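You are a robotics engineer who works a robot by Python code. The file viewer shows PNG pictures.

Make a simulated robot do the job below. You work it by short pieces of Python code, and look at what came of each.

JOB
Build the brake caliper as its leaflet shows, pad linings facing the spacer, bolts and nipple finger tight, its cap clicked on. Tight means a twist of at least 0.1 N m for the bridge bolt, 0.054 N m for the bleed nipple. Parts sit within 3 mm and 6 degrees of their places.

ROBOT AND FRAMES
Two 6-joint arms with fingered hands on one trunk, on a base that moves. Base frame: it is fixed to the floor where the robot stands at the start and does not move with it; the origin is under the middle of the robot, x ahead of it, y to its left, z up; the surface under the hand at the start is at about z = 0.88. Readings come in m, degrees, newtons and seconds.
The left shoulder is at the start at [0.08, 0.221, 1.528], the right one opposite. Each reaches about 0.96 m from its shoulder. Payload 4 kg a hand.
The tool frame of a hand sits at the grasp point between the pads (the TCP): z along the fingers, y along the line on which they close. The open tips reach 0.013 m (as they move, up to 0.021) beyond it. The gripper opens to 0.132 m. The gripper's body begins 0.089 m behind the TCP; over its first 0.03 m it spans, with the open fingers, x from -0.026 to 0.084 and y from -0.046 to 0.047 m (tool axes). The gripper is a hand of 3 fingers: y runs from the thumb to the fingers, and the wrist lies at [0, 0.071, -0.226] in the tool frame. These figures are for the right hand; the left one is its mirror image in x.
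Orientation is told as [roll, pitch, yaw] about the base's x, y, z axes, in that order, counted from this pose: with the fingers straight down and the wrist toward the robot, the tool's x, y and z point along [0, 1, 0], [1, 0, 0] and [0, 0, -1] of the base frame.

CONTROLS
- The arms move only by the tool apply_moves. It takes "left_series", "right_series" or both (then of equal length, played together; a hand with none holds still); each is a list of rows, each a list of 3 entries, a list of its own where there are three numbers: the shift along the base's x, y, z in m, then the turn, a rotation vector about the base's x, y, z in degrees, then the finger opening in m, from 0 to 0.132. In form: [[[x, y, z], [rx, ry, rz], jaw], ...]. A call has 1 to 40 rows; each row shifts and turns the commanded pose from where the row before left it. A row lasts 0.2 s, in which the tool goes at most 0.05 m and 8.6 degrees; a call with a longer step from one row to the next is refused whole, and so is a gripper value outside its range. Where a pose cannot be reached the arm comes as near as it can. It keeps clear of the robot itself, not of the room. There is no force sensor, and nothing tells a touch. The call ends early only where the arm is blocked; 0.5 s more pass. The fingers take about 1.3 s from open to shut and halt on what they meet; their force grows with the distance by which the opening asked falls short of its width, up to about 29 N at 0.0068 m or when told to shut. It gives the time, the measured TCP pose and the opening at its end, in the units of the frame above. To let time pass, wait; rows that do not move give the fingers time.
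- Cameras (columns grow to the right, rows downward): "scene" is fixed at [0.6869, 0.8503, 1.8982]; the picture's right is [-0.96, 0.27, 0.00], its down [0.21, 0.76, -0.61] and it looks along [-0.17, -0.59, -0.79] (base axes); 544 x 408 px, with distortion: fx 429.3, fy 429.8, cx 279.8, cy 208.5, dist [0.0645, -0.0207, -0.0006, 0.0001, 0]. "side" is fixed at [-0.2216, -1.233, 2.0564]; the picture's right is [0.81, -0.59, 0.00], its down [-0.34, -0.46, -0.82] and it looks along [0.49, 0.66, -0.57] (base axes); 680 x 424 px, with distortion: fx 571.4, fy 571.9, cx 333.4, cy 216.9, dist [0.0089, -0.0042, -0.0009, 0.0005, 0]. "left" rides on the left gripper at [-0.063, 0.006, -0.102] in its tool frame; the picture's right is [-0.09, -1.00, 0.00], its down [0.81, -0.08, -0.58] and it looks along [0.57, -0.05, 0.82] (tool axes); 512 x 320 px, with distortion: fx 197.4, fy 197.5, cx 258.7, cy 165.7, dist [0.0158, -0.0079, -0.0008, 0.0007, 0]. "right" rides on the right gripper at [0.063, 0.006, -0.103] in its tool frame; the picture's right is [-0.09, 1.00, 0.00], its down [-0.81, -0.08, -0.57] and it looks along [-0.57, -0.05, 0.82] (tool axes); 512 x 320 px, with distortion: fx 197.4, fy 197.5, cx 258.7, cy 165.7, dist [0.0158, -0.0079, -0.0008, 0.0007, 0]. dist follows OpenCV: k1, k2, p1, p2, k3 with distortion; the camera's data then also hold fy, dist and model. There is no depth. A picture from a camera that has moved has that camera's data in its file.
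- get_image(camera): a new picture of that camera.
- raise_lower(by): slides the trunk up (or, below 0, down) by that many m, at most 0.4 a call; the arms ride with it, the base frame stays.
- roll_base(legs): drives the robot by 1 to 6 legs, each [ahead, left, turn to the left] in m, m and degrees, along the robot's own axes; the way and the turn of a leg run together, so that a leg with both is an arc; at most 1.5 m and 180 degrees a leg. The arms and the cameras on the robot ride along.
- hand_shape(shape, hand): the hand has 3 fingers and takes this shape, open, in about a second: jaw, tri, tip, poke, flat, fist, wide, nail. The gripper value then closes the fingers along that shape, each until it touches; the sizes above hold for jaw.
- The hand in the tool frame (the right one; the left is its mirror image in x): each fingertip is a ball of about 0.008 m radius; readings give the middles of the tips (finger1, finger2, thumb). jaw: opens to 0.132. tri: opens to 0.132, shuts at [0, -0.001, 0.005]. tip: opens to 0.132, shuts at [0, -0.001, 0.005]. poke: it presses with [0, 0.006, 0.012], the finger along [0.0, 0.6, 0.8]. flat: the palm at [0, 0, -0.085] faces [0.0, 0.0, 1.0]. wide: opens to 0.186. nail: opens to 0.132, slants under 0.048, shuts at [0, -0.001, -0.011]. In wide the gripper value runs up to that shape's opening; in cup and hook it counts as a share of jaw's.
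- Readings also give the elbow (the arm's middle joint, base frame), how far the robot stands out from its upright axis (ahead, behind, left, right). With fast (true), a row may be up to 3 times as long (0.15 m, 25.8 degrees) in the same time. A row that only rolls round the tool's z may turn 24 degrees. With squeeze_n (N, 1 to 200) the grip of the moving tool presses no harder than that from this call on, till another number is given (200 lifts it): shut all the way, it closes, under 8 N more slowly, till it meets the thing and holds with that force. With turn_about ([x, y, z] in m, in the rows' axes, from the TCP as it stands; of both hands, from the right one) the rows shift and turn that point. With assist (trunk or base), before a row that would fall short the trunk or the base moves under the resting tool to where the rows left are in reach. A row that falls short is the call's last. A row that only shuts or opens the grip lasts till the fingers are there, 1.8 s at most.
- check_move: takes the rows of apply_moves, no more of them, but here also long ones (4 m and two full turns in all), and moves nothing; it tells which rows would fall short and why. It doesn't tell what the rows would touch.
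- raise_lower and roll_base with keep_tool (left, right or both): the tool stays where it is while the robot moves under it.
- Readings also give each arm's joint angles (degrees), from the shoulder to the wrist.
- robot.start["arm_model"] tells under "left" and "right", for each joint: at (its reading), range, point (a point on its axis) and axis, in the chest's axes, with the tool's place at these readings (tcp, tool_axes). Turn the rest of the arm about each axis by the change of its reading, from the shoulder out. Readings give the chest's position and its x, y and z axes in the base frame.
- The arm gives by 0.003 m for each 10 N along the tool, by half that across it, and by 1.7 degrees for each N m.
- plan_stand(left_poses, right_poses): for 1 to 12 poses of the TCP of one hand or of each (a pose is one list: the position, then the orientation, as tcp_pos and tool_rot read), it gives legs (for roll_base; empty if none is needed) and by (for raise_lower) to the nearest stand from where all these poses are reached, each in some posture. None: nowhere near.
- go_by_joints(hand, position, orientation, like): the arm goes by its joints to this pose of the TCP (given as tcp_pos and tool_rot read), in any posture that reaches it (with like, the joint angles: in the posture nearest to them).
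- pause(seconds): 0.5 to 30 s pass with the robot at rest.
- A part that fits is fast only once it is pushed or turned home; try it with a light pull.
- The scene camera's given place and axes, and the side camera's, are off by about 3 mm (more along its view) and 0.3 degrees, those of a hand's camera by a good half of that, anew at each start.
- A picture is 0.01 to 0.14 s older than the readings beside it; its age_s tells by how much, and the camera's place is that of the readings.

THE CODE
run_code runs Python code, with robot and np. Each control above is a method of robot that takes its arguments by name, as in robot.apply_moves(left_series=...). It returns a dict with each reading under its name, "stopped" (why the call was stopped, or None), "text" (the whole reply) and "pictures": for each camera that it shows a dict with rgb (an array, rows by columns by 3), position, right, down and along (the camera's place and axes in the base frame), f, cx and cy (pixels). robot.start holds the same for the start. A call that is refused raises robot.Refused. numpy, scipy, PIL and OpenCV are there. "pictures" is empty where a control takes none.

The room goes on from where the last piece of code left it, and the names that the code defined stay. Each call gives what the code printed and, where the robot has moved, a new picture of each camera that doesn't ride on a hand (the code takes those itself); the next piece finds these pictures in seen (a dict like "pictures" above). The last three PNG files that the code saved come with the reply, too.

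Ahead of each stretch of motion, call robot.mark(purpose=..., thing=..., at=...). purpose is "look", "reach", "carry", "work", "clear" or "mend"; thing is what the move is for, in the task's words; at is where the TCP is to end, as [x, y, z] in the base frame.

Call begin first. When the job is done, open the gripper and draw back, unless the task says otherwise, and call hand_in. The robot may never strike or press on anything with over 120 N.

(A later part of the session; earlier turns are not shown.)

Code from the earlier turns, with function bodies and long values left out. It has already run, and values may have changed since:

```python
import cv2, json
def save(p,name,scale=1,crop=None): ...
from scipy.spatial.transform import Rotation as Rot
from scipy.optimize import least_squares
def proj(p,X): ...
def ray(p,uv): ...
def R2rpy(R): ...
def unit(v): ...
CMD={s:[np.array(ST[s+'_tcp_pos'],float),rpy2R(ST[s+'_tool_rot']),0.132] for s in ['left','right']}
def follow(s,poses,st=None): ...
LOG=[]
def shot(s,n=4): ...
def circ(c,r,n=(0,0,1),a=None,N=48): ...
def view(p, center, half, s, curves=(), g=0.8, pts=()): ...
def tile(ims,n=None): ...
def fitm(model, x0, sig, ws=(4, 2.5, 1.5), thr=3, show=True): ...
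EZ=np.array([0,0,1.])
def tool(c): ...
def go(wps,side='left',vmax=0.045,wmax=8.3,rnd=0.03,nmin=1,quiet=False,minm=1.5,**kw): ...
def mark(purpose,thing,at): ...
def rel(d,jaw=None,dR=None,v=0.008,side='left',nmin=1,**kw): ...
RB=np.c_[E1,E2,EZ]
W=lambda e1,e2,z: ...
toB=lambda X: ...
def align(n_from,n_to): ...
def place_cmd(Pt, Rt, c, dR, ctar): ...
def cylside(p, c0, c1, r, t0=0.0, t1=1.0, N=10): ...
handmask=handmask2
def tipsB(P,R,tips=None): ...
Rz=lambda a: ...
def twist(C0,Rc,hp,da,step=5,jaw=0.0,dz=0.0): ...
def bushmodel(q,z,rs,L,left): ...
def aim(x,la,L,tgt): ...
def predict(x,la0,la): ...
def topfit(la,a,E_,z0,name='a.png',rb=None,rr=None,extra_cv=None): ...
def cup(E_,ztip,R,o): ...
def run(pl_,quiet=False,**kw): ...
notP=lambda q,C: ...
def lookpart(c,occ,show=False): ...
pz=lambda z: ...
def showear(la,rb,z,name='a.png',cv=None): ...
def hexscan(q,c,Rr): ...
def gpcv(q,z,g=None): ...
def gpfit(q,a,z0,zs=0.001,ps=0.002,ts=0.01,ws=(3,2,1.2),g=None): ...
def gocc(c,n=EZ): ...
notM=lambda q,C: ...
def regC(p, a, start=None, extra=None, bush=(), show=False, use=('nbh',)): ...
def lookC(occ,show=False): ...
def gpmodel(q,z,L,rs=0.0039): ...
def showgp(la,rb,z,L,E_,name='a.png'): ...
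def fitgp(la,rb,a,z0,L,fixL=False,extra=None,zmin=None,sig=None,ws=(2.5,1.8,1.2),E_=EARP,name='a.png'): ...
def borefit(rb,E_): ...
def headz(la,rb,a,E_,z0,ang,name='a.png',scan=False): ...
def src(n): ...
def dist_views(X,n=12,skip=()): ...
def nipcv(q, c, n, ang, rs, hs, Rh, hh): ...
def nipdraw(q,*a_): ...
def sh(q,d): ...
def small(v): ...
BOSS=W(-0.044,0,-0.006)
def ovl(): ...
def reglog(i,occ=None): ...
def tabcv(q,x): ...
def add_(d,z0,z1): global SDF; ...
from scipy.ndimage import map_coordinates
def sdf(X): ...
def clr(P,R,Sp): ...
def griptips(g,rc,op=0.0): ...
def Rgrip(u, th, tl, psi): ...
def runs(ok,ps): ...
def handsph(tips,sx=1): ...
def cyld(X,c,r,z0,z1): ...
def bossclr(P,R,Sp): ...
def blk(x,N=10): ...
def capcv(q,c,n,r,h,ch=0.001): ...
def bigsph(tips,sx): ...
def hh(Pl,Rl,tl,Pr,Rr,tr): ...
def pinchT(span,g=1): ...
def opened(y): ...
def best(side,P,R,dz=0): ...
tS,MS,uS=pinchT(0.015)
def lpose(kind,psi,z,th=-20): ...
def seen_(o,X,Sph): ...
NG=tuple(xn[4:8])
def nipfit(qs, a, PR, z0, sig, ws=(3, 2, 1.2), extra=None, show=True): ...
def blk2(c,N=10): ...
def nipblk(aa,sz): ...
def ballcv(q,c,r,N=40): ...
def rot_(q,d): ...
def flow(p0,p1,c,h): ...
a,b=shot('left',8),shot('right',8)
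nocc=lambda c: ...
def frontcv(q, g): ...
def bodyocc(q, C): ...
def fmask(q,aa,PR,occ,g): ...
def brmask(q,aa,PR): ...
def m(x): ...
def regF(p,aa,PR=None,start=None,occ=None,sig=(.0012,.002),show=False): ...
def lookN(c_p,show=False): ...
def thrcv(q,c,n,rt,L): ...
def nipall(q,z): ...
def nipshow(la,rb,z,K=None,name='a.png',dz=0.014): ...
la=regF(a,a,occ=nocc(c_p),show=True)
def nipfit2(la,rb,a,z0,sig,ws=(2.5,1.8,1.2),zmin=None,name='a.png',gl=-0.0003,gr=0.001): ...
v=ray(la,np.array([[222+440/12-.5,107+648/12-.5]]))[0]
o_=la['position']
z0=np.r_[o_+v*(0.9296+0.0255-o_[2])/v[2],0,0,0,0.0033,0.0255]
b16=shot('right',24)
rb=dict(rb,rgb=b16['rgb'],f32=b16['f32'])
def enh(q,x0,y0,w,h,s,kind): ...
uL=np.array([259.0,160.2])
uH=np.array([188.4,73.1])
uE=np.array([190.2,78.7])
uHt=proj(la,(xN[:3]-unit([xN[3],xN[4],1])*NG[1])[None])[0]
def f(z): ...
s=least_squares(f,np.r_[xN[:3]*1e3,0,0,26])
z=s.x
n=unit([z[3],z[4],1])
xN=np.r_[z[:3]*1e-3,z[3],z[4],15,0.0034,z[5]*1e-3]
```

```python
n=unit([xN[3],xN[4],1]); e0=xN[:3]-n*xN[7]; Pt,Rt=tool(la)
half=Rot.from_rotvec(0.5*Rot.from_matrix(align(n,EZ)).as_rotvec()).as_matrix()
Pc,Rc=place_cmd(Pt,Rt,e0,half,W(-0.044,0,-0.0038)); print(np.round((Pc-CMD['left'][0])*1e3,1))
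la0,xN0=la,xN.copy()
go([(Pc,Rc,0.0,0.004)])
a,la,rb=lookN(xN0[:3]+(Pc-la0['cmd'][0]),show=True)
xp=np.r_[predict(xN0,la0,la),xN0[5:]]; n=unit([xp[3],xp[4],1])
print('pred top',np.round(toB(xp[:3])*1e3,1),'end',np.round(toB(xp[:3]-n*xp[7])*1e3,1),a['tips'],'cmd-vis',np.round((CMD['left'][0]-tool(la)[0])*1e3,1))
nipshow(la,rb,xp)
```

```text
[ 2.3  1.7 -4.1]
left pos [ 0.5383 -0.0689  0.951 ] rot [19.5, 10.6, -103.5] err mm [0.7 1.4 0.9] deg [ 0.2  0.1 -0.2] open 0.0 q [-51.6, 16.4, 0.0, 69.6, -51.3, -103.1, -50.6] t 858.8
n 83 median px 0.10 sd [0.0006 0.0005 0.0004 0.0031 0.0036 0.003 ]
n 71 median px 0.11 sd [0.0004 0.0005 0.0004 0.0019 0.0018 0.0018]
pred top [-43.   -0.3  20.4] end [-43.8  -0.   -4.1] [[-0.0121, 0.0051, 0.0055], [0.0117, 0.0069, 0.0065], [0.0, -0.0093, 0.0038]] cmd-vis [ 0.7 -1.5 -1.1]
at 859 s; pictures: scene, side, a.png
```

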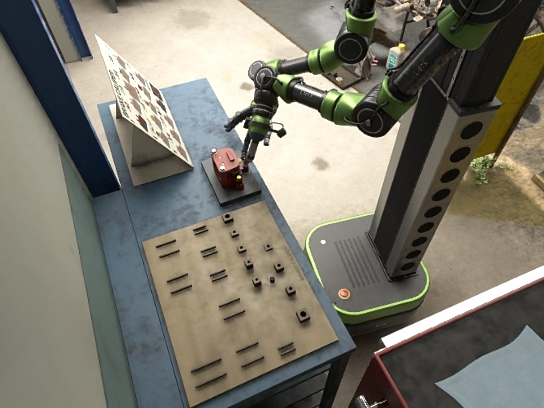

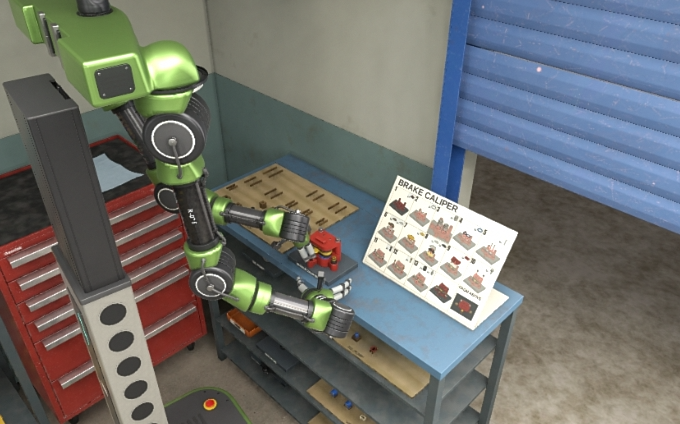

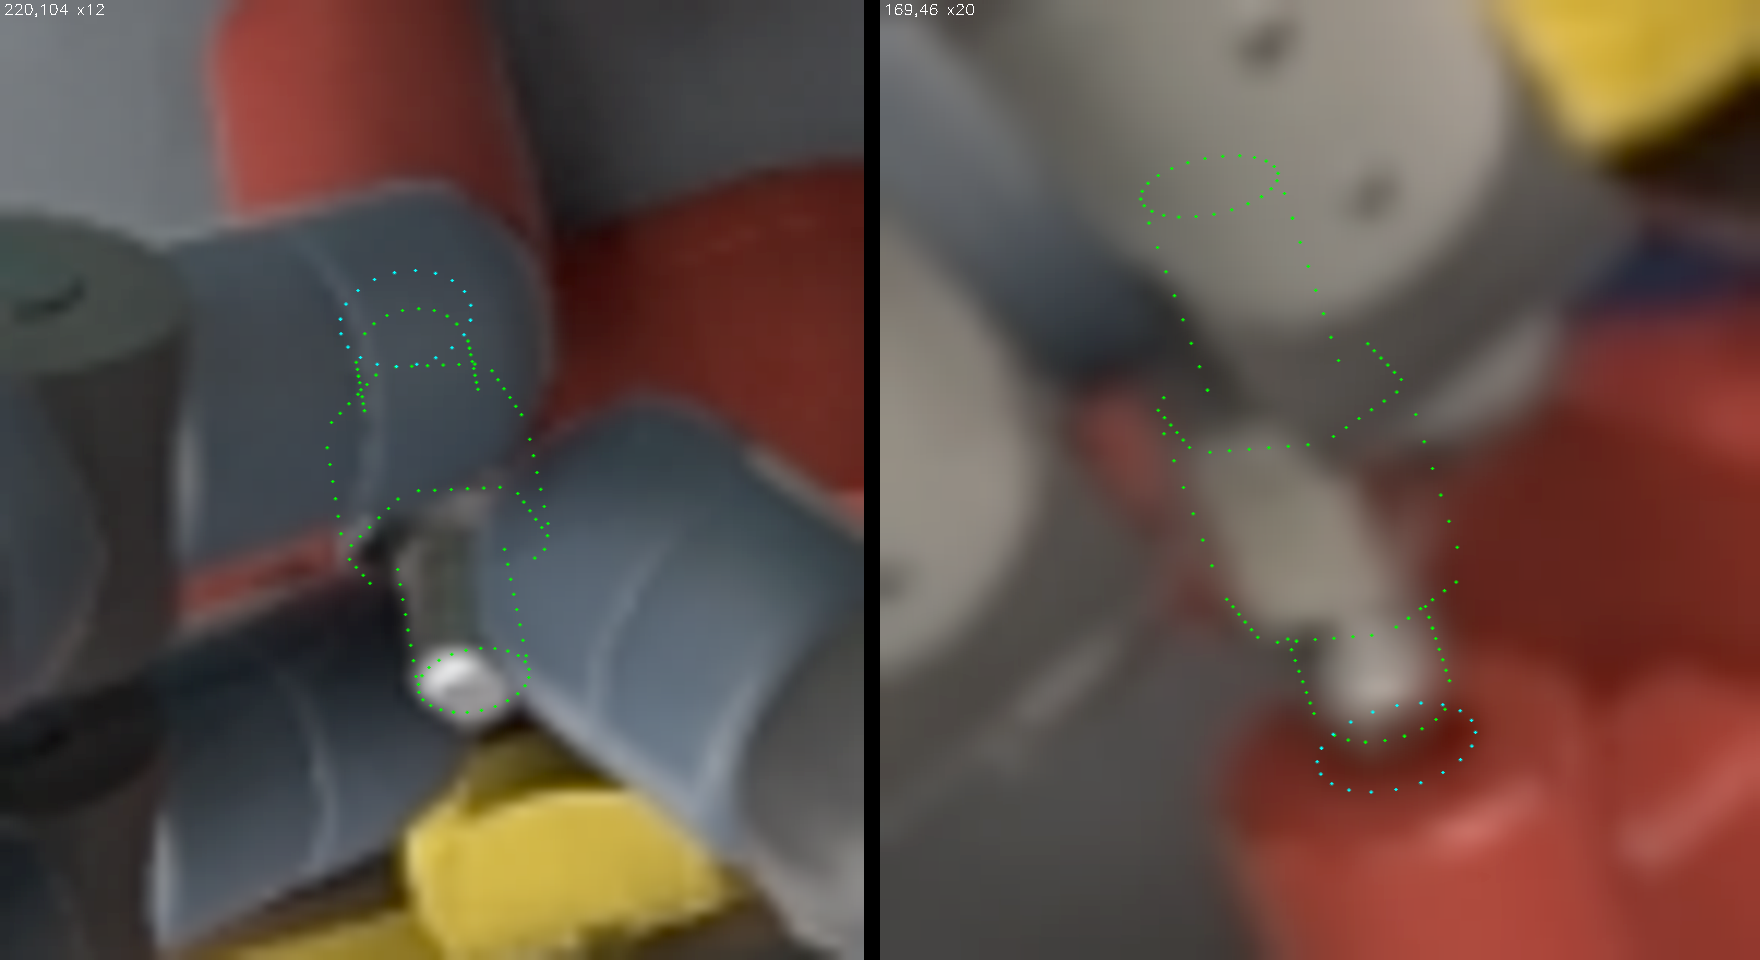

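```python
def stepN(d,v=0.0025):
    global a,la,rb,xp
    rel(d,v=v); a,la,rb=lookN(predict(xN0,la0,la)[:3]+np.array(d))
    xp=np.r_[predict(xN0,la0,la),xN0[5:]]; n=unit([xp[3],xp[4],1])
    print('pred top',np.round(toB(xp[:3])*1e3,1),'end',np.round(toB(xp[:3]-n*xp[7])*1e3,1),a['tips'],'cmd-vis',np.round((CMD['left'][0]-tool(la)[0])*1e3,1))
    nipshow(la,rb,xp)
stepN([0,0,-0.005])
```

```text
left pos [ 0.539  -0.0681  0.949 ] rot [19.8, 10.6, -103.4] err mm [1.4 2.2 3.9] deg [ 0.2 -0.2 -0.2] open 0.0 q [-51.7, 16.3, 0.0, 69.2, -51.3, -102.8, -50.1] t 859.5
pred top [-43.2   0.2  18.4] end [-43.9   0.4  -6.1] [[-0.0121, 0.0051, 0.0055], [0.0117, 0.0069, 0.0065], [0.0, -0.0087, 0.0028]] cmd-vis [ 1.  -2.  -4.1]
at 859 s; pictures: scene, side, a.png
```

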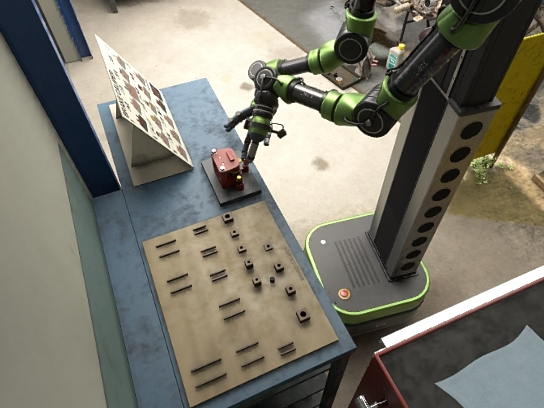

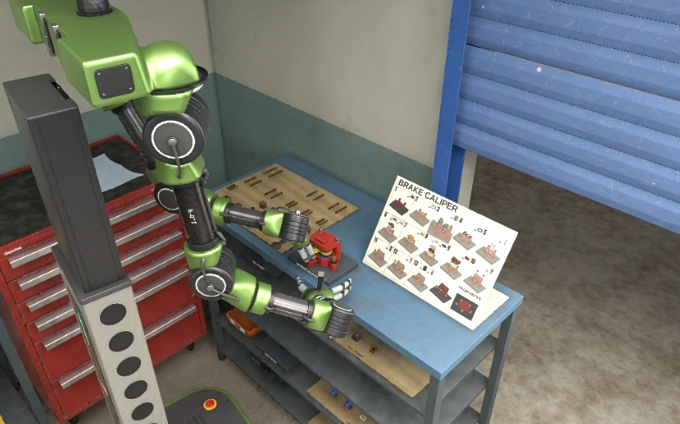

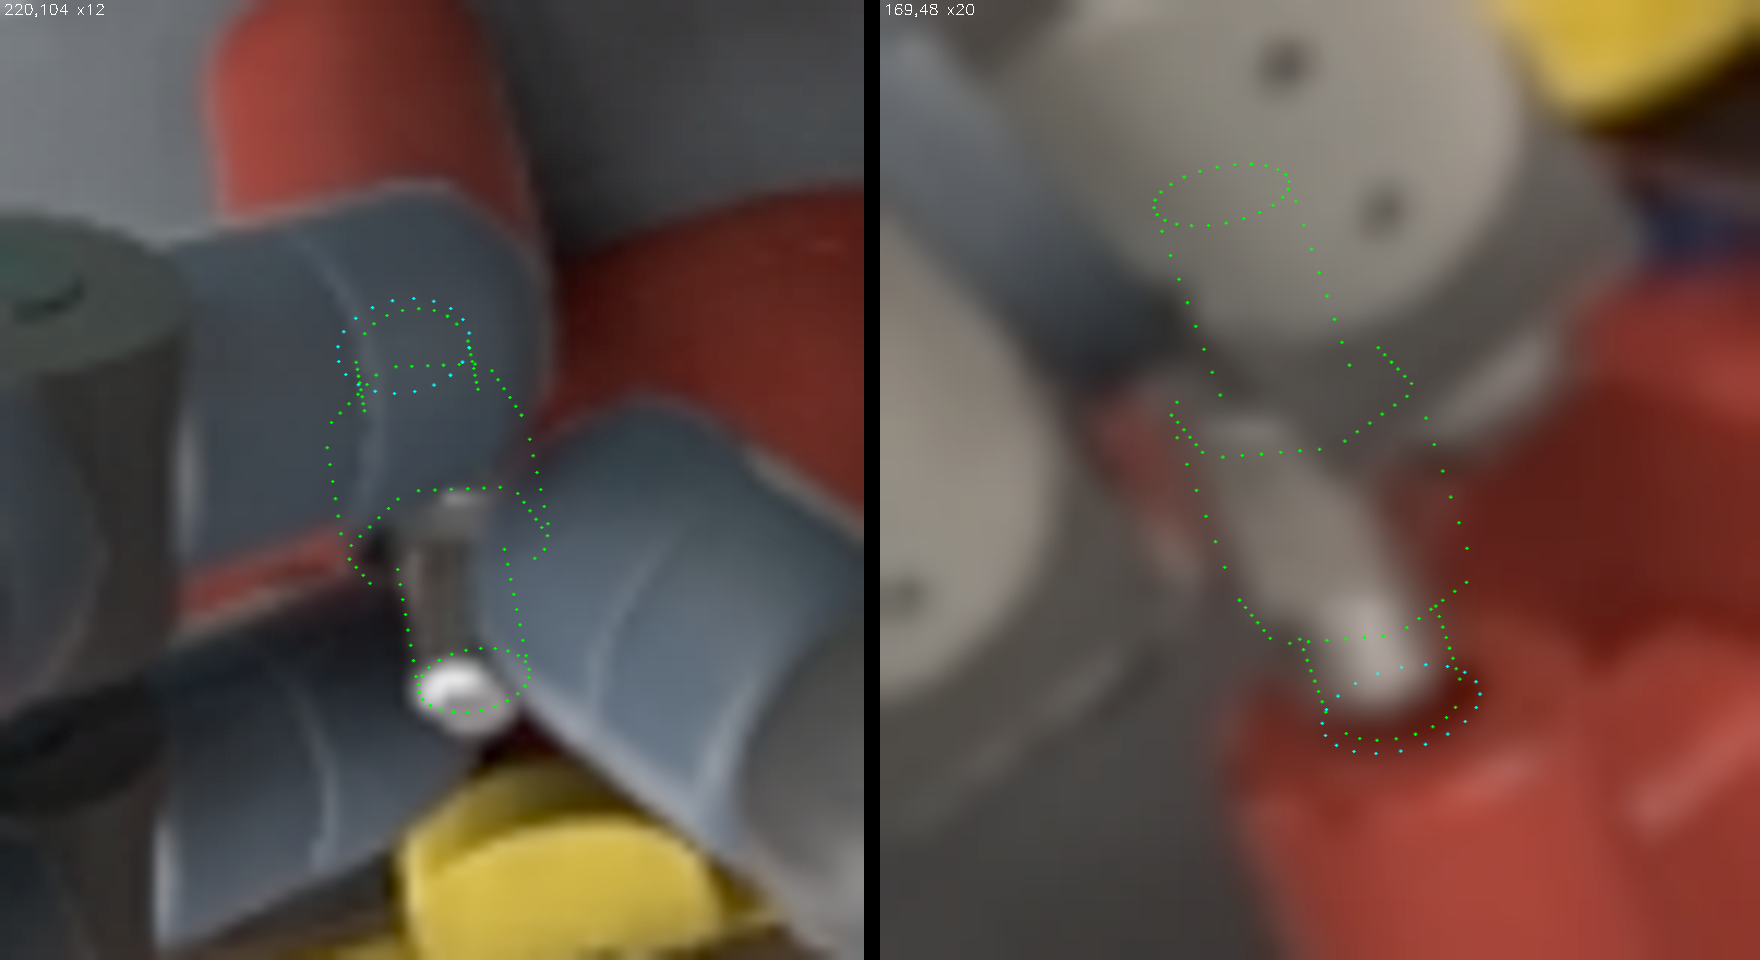

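```python
b16=shot('right',32); rb=dict(rb,rgb=b16['rgb'],f32=b16['f32'])
RS=[x for x in LOG if x['side']=='right']
def ov(im,q,x0,y0,s,curves):
    im=np.ascontiguousarray(im); cols=[(0,255,0),(0,255,255),(255,255,0)]
    for i,C in enumerate(curves):
        for u in (proj(q,C)-[x0,y0]+.5)*s-.5: cv2.circle(im,(int(round(u[0])),int(round(u[1]))),1,cols[i%3],-1)
    return im
cvs=[circ(BOSS,0.004,N=20),np.vstack(cylside(rb,BOSS,BOSS+[0,0,0.007],0.0034,0,1,8)),np.vstack(cylside(rb,BOSS+[0,0,0.007],BOSS+[0,0,0.016],0.0058,0,1,8))]
ims=[ov(enh(q,178,62,30,32,21,k),rb,178,62,21,cvs) for q in (rb,RS[-3]) for k in('rg','g','i')]
save(tile(ims,3),'a.png')
```

```text
at 859 s; pictures: a.png
```

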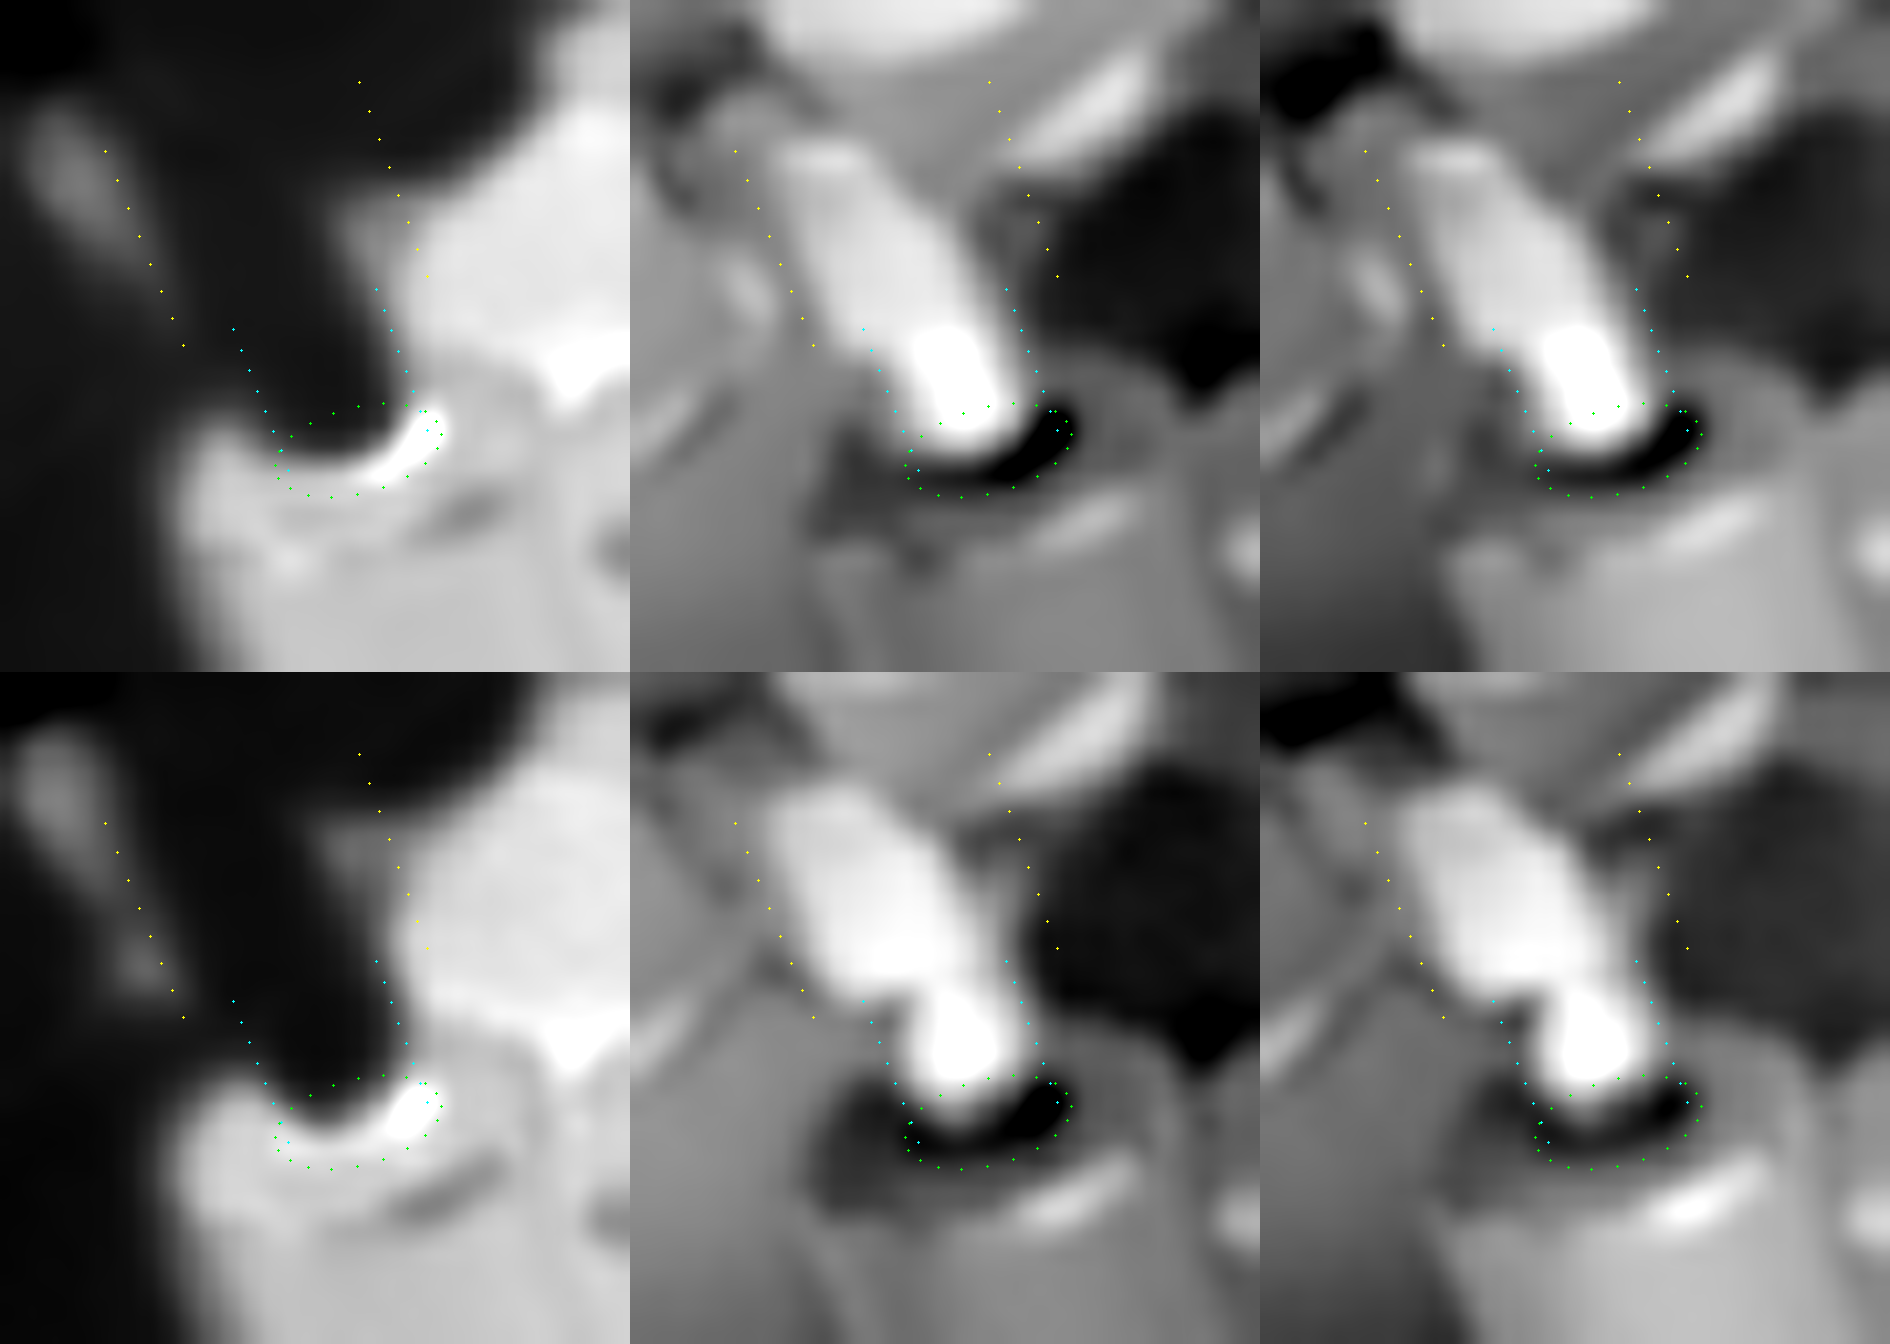

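```python
for q in LOG[352:400]:
    if q['side']=='left':
        t=np.array(q['tips']); print(q['i'],np.round(toB(q['cmd'][0])*1e3,1),np.round(toB(q['tcp'][0])*1e3,1),np.round(R2rpy(q['cmd'][1])).astype(int),round(float(q['cmd'][2]),3),'span',round((t[0,1]/2+t[1,1]/2-t[2,1])*1e3,1))
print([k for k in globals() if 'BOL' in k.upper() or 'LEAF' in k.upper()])
```

```text
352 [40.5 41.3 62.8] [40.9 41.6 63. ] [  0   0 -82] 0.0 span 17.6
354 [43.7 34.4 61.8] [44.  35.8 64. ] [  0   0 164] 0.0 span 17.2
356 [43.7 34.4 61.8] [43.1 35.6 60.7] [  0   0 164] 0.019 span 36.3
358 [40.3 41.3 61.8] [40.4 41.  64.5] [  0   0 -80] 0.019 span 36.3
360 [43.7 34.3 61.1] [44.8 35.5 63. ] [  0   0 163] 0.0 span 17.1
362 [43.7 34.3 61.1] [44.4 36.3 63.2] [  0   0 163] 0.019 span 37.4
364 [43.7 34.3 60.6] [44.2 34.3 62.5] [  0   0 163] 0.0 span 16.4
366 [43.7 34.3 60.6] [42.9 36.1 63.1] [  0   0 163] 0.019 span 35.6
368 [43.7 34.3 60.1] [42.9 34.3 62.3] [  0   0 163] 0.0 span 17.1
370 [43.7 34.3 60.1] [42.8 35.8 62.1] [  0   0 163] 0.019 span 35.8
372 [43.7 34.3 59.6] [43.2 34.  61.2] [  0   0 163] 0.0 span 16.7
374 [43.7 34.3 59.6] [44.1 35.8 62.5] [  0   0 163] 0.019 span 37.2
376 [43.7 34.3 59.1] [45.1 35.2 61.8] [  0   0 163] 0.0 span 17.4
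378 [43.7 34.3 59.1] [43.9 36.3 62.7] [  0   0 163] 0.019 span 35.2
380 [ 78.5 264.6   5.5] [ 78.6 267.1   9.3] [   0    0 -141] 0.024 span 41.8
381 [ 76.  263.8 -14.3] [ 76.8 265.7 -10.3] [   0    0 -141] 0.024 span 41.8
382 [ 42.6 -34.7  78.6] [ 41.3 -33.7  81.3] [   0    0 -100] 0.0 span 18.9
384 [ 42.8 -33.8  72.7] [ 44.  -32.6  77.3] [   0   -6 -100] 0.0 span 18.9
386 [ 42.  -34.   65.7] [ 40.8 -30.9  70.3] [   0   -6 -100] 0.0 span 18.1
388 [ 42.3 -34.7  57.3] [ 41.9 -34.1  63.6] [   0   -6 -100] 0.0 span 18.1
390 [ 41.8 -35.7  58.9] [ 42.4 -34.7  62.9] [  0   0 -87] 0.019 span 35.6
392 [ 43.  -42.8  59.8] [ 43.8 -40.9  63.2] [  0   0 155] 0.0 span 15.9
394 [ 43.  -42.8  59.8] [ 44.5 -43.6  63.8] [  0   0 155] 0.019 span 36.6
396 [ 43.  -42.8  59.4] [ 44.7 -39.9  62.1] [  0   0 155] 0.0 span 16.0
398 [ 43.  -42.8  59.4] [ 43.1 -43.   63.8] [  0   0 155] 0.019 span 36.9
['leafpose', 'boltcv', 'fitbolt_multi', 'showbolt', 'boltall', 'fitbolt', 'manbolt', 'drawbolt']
at 859 s; pictures: none, as the robot has not moved
```

```python
Pt,Rt=tool(la); hpN=Rt.T@(W(-0.0434,0.0001,0.0155)-Pt); print(hpN, 'psi now',np.degrees(np.arctan2(*(Rt@uS)[[1,0]])))
tN=a['tips']; SS=handsph(tN); print(tipsB(Pt,Rt,tN))
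for da in (14,8,0,-10,-20,-30,-35,-40,-45):
    R=Rz(da)@Rt; P=W(-0.044,0,0.0152)-R@hpN; d,i=clr(P,R,SS); print(da,'clr %.1f'%(d*1e3),i,best('left',P,R))
```

```text
[0.0065 0.0003 0.0067] psi now -66.22579904164165
[[-61.4   3.3   9.6]
 [-41.5  -8.   16.2]
 [-47.1  10.9  18.6]]
14 clr 1.6 20 (4, [-51, 22, 0, 60, -46, -111, -39])
8 clr 2.5 20 (7, [-51, 20, 0, 64, -49, -108, -44])
0 clr 3.6 20 (12, [-51, 16, 0, 70, -51, -103, -50])
-10 clr 5.1 20 (20, [-51, 12, 0, 75, -53, -95, -58])
-20 clr 6.4 20 (28, [-50, 8, 0, 80, -54, -87, -65])
-30 clr 5.7 40 (36, [-49, 5, 0, 84, -53, -79, -73])
-35 clr 4.8 40 (41, [-48, 3, 0, 86, -52, -74, -77])
-40 clr 3.8 41 (46, [-47, 2, 0, 88, -51, -69, -81])
-45 clr 2.2 48 (50, [-45, 0, 0, 89, -49, -65, -86])
at 859 s; pictures: none, as the robot has not moved
```

```python
mark('work','bleed nipple',CMD['left'][0])
Pc,Rc,_=CMD['left']; C0=Pc+Rc@hpN; print('cmd pivot',np.round(toB(C0)*1e3,1))
rows=twist(C0,Rc,hpN,-42,step=6.5)
Ct=W(-0.044,0,0)+[0.0008,-0.0014,0]; sh_=np.r_[(Ct-C0)[:2],0.0005]; print(sh_)
for i,p in enumerate(rows): p[0]=p[0]+sh_*min(1,(i+1)/4)
assert follow('left',rows)[0]>3
run({'left':rows})
a,la,rb=lookN(W(-0.044,0,0.019),show=True); Pt,Rt=tool(la)
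print(tipsB(Pt,Rt,a['tips']),a['tips'],'cmd-vis',np.round((CMD['left'][0]-Pt)*1e3,1))
xU=np.r_[W(-0.044,0,0.019),0,0,15-42,0.0034,0.025]; nipshow(la,rb,xU)
```

```text
cmd pivot [-42.7  -2.   11.4]
[-0.0007  0.0004  0.0005]
left pos [ 0.5415 -0.0636  0.9485] rot [19.9, 10.4, -145.2] err mm [1.5 1.2 2.9] deg [-0.2 -0.2  0. ] open 0.0 q [-46.5, 1.4, 0.0, 88.2, -50.6, -67.8, -82.2] t 861.6
n 77 median px 0.08 sd [0.0011 0.0004 0.0003 0.0028 0.007  0.002 ]
n 84 median px 0.09 sd [0.0004 0.0005 0.0005 0.002  0.0018 0.0017]
[[-53.3  15.8  11.4]
 [-46.6  -7.1  16.7]
 [-39.9  10.6  17.6]] [[-0.012, 0.0027, 0.0038], [0.0122, 0.0059, 0.0062], [-0.0005, -0.008, 0.0034]] cmd-vis [ 0.5 -1.6 -3.5]
at 862 s; pictures: scene, side, a.png
```

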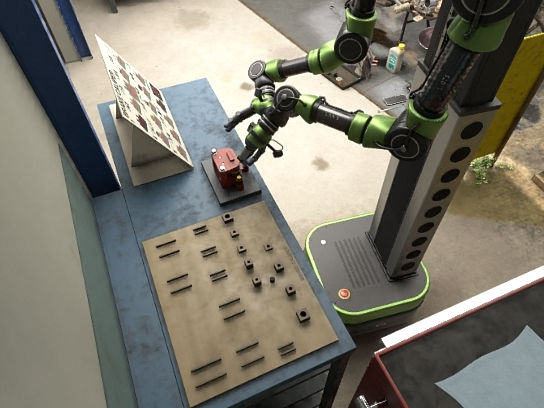

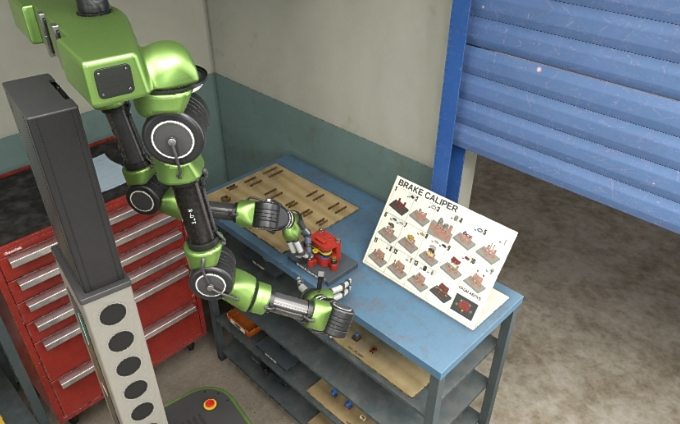

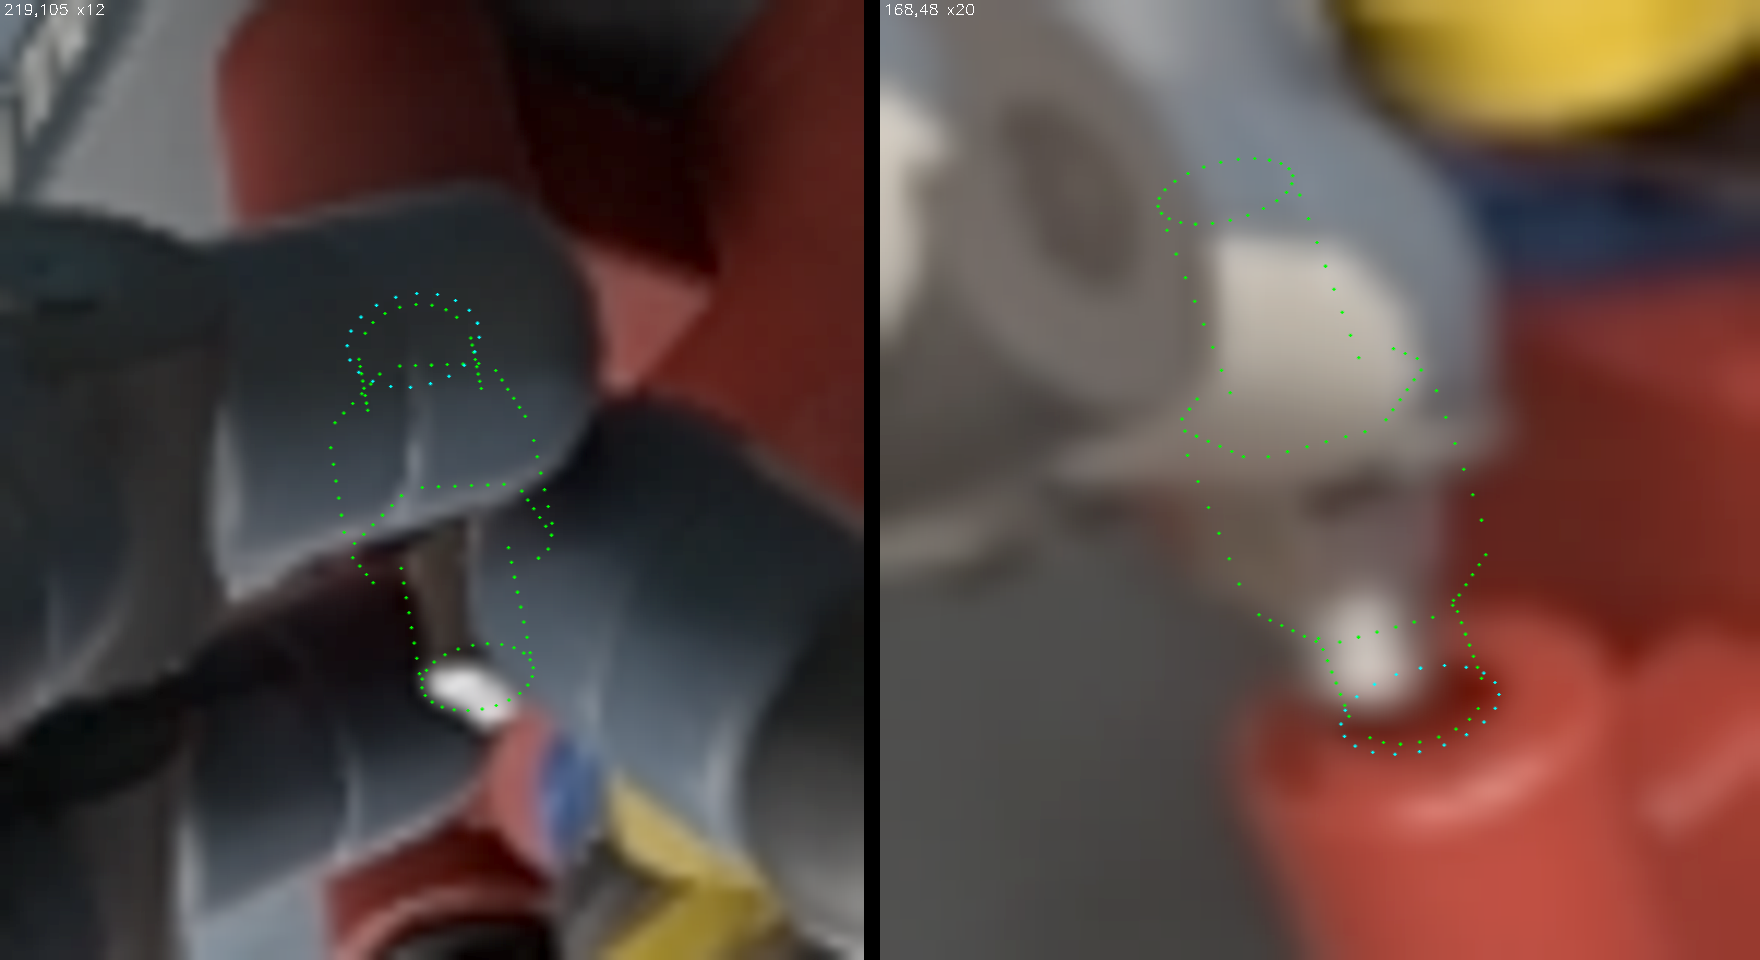

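```python
b16=shot('right',32); rb=dict(rb,rgb=b16['rgb'],f32=b16['f32'])
RS=[x for x in LOG if x['side']=='right']; print([x['i'] for x in RS[-8:]])
def redmap(q):
    I=q['f32']; return (I[...,0]-I[...,1])/(I.sum(2)+1)
def halfedge(q,c,angs,r0=1.0,r1=6.5,thr=None):
    V=redmap(q); out=[]
    for an in angs:
        d=np.array([np.cos(np.radians(an)),np.sin(np.radians(an))]); t=np.arange(r0,r1,0.05); P_=c+np.outer(t,d); v=map_coordinates(V,[P_[:,1],P_[:,0]],order=3)
        th=thr or 0.15; i=np.argmax(v>th); out.append(P_[i] if v[i]>th else [np.nan,np.nan])
    return np.array(out)
ims=[]
for q,c in ((RS[-6],(190,77)),(RS[-4],(193.5,80)),(RS[-3],(193.5,80.5)),(rb,(192,80.5))):
    e=halfedge(q,np.array(c),range(-30,181,15)); im=ov(enh(q,178,66,30,26,21,'rg'),rb,178,66,21,cvs[:2])
    for u in e:
        if np.isfinite(u[0]): cv2.circle(im,tuple(int(round(t)) for t in (u-[178,66]+.5)*21-.5),2,(255,0,0),-1)
    ims.append(im)
print(np.round(redmap(rb)[78:92:2,186:202:2],2))
save(tile(ims+[view(rb,(193,79),(15,13),21,cvs[:1],g=0.6),enh(rb,178,66,30,26,21,'g')],3),'a.png')
```

```text
[643, 645, 646, 648, 650, 651, 653, 654]
[[0.06 0.06 0.04 0.03 0.08 0.34 0.47 0.47]
 [0.05 0.06 0.03 0.02 0.07 0.34 0.42 0.42]
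 [0.13 0.19 0.08 0.05 0.14 0.56 0.67 0.44]
 [0.24 0.42 0.4  0.48 0.51 0.55 0.45 0.43]
 [0.29 0.48 0.42 0.42 0.42 0.41 0.31 0.3 ]
 [0.24 0.37 0.42 0.41 0.32 0.28 0.31 0.42]
 [0.18 0.34 0.44 0.44 0.42 0.43 0.43 0.44]]
at 862 s; pictures: a.png
```

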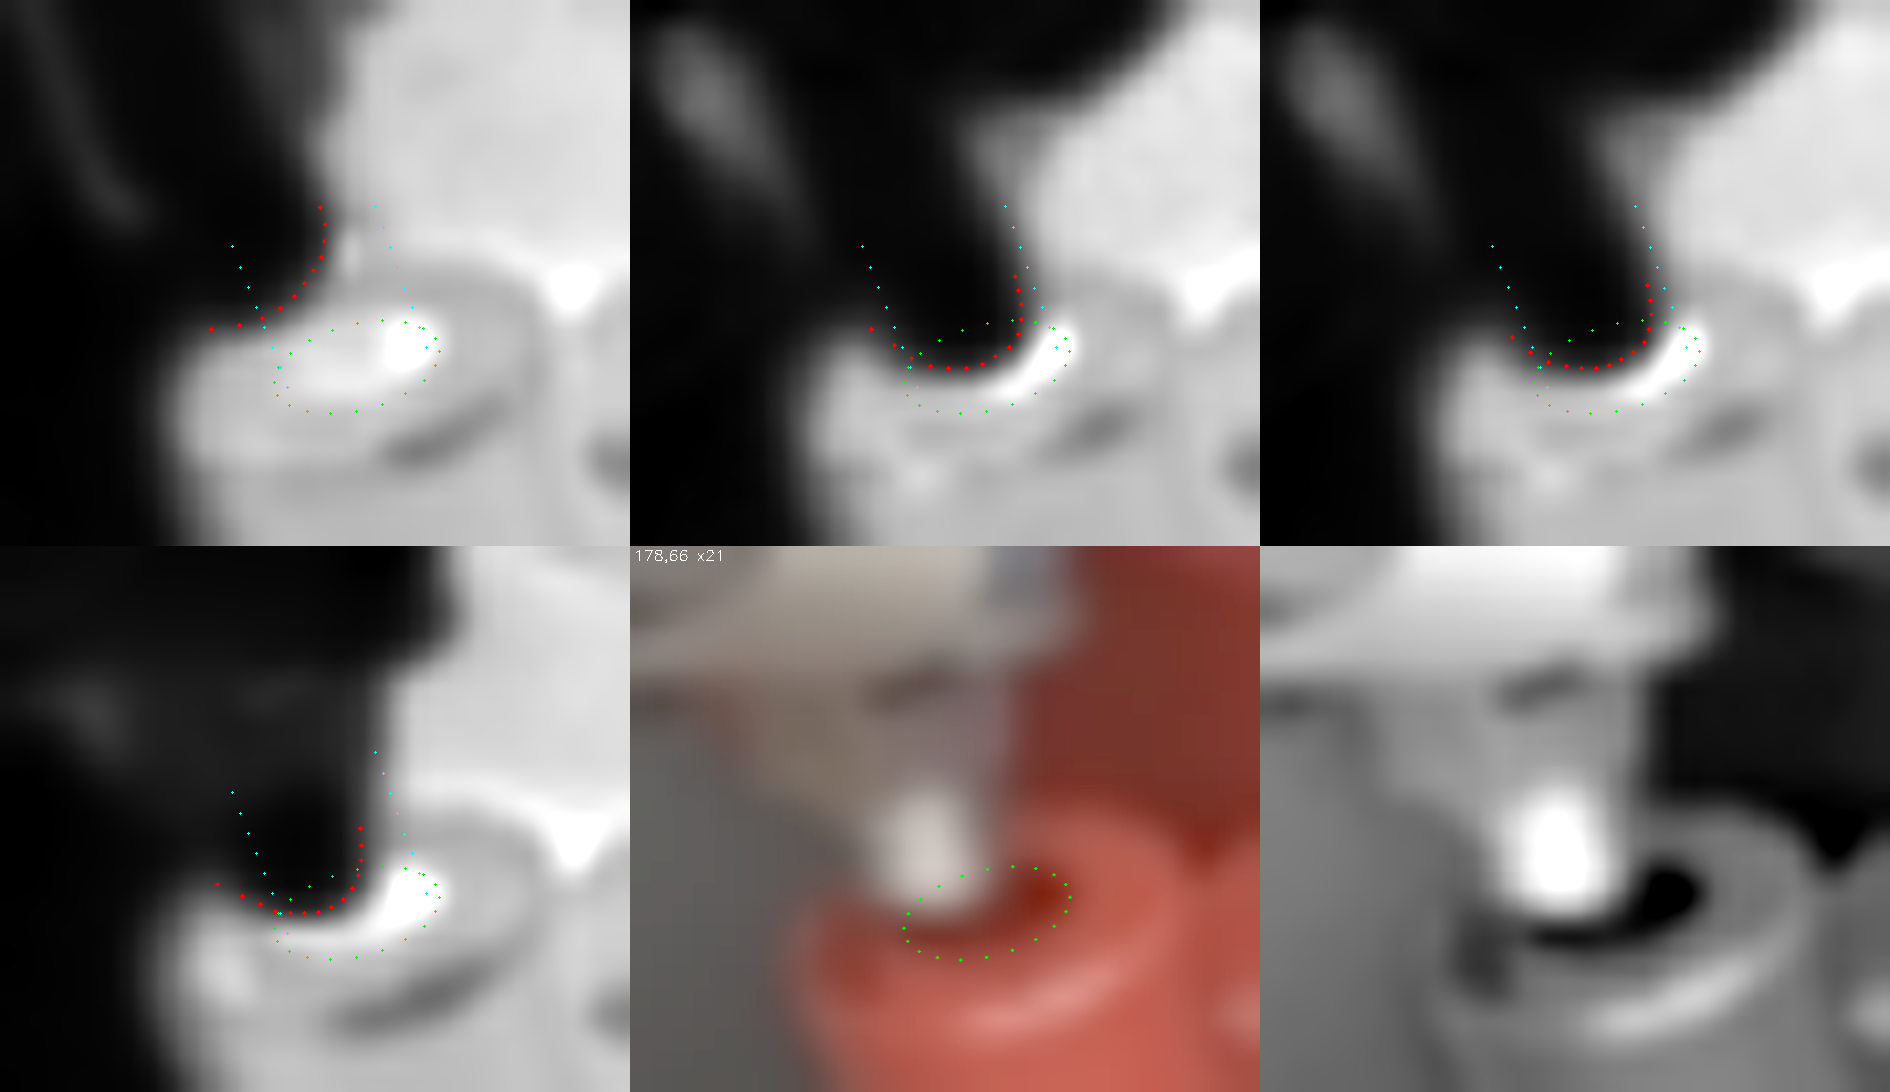

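```python
mark('mend','bleed nipple',CMD['left'][0]+[0,0,0.005])
V0=(a,la,rb)
rel([0.0003,-0.002,0.0052],v=0.003)
a,la,rb=lookN(W(-0.044,0,0.022),show=True); b16=shot('right',24); rb=dict(rb,rgb=b16['rgb'],f32=b16['f32']); V1=(a,la,rb); Pt,Rt=tool(la)
print(tipsB(Pt,Rt,a['tips']),a['tips'],'cmd-vis',np.round((CMD['left'][0]-Pt)*1e3,1))
save(tile([view(la,(258,152),(18,18),17,[],g=0.6),ov(enh(rb,176,60,30,30,21,'rg'),rb,176,60,21,cvs),view(rb,(191,75),(15,15),21,cvs[:1],g=0.6)]),'a.png')
```

```text
left pos [ 0.5395 -0.0649  0.9518] rot [19.8, 10.6, -145.2] err mm [-0.8  1.9  1. ] deg [ 0.  -0.3  0. ] open 0.0 q [-46.8, 1.5, 0.0, 88.8, -50.5, -68.5, -82.7] t 862.6
n 71 median px 0.11 sd [0.0013 0.0005 0.0004 0.0034 0.0089 0.0021]
n 84 median px 0.10 sd [0.0004 0.0005 0.0004 0.0022 0.0018 0.0018]
[[-56.   14.9  14.2]
 [-47.5  -7.6  19.8]
 [-39.1   9.8  20.9]] [[-0.0123, 0.0046, 0.0037], [0.0122, 0.0059, 0.0062], [0.0005, -0.0093, 0.0039]] cmd-vis [ 1.6 -3.  -1.4]
at 863 s; pictures: scene, side, a.png
```

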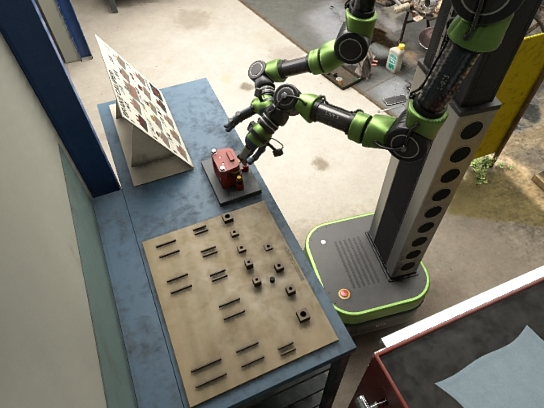

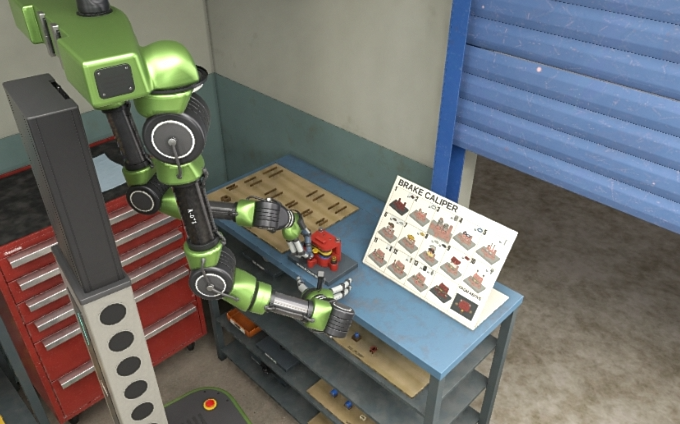

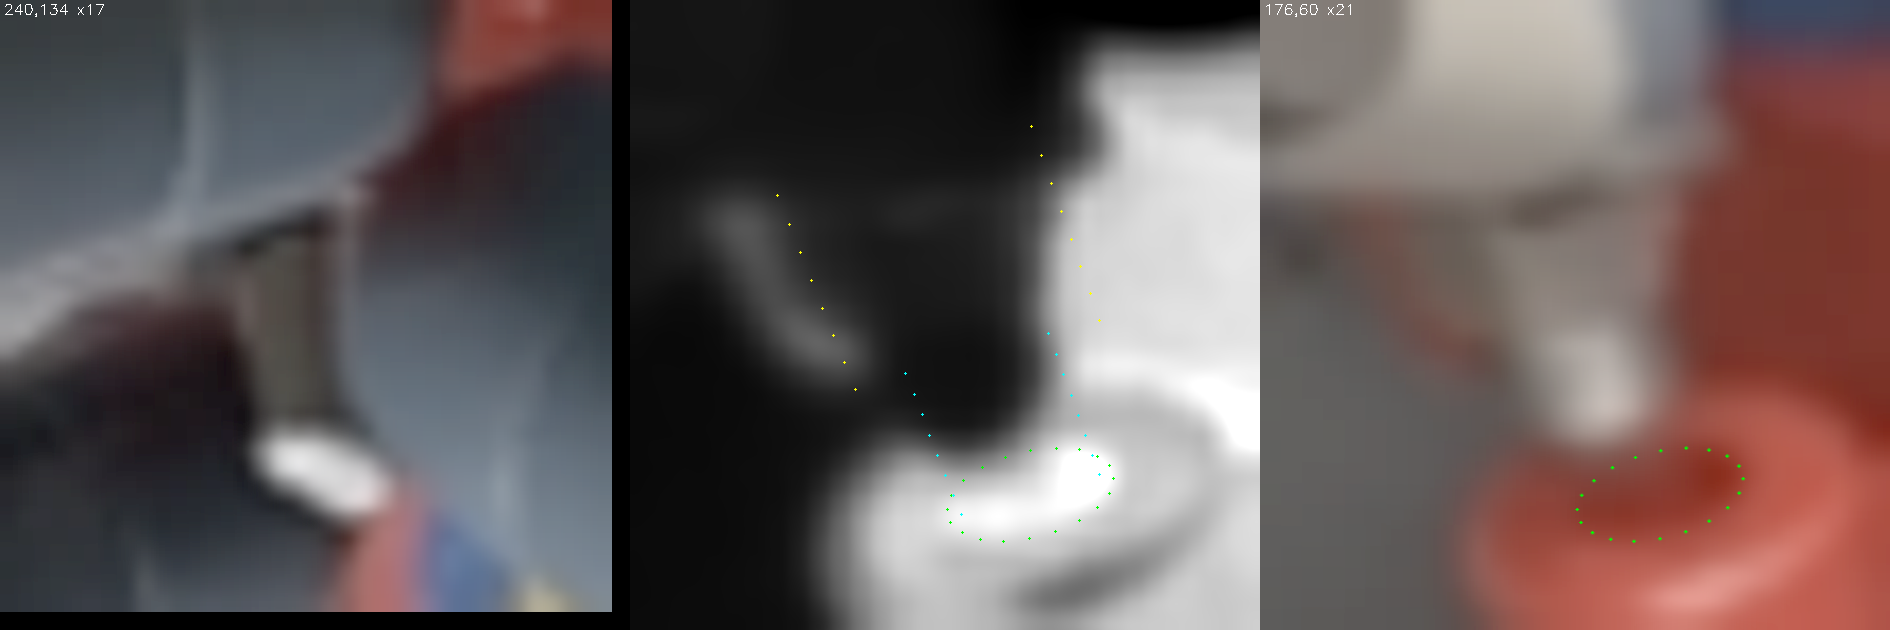

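```python
Pc,Rc,_=CMD['left']; C0=Pc+Rc@hpN
rows=twist(C0,Rc,hpN,46,step=8)
Ct=W(-0.044,-0.001,0)+[0.0008,-0.0016,0]; sh_=np.r_[(Ct-C0)[:2],0.0]; print(sh_)
for i,p in enumerate(rows): p[0]=p[0]+sh_*(i+1)/len(rows)
assert follow('left',rows)[0]>3
run({'left':rows})
a,la,rb=lookN(W(-0.044,0,0.022),show=True); b16=shot('right',24); rb=dict(rb,rgb=b16['rgb'],f32=b16['f32']); V2=(a,la,rb); Pt,Rt=tool(la)
print(tipsB(Pt,Rt,a['tips']),a['tips'],'cmd-vis',np.round((CMD['left'][0]-Pt)*1e3,1))
save(tile([view(la,(258,152),(18,18),17,[],g=0.6),ov(enh(rb,176,60,30,30,21,'rg'),rb,176,60,21,cvs),view(rb,(191,75),(15,15),21,cvs[:1],g=0.6)]),'a.png')
```

```text
[-0.0002  0.0008  0.    ]
left pos [ 0.5364 -0.0696  0.9531] rot [19.9, 10.6, -99.4] err mm [-0.6  2.1  2.3] deg [ 0.2 -0.3 -0.2] open 0.0 q [-51.7, 17.6, 0.0, 68.2, -50.3, -106.0, -47.5] t 864.4
n 85 median px 0.11 sd [0.0006 0.0005 0.0003 0.003  0.0035 0.0035]
n 66 median px 0.09 sd [0.0004 0.0005 0.0005 0.0018 0.0018 0.0018]
[[-63.4   2.6  15.3]
 [-41.8  -6.6  21.9]
 [-49.1  10.4  22.4]] [[-0.0123, 0.0046, 0.0037], [0.012, 0.0055, 0.0051], [-0.0001, -0.0083, 0.003]] cmd-vis [ 1.5 -2.8 -2.4]
at 864 s; pictures: scene, side, a.png
```

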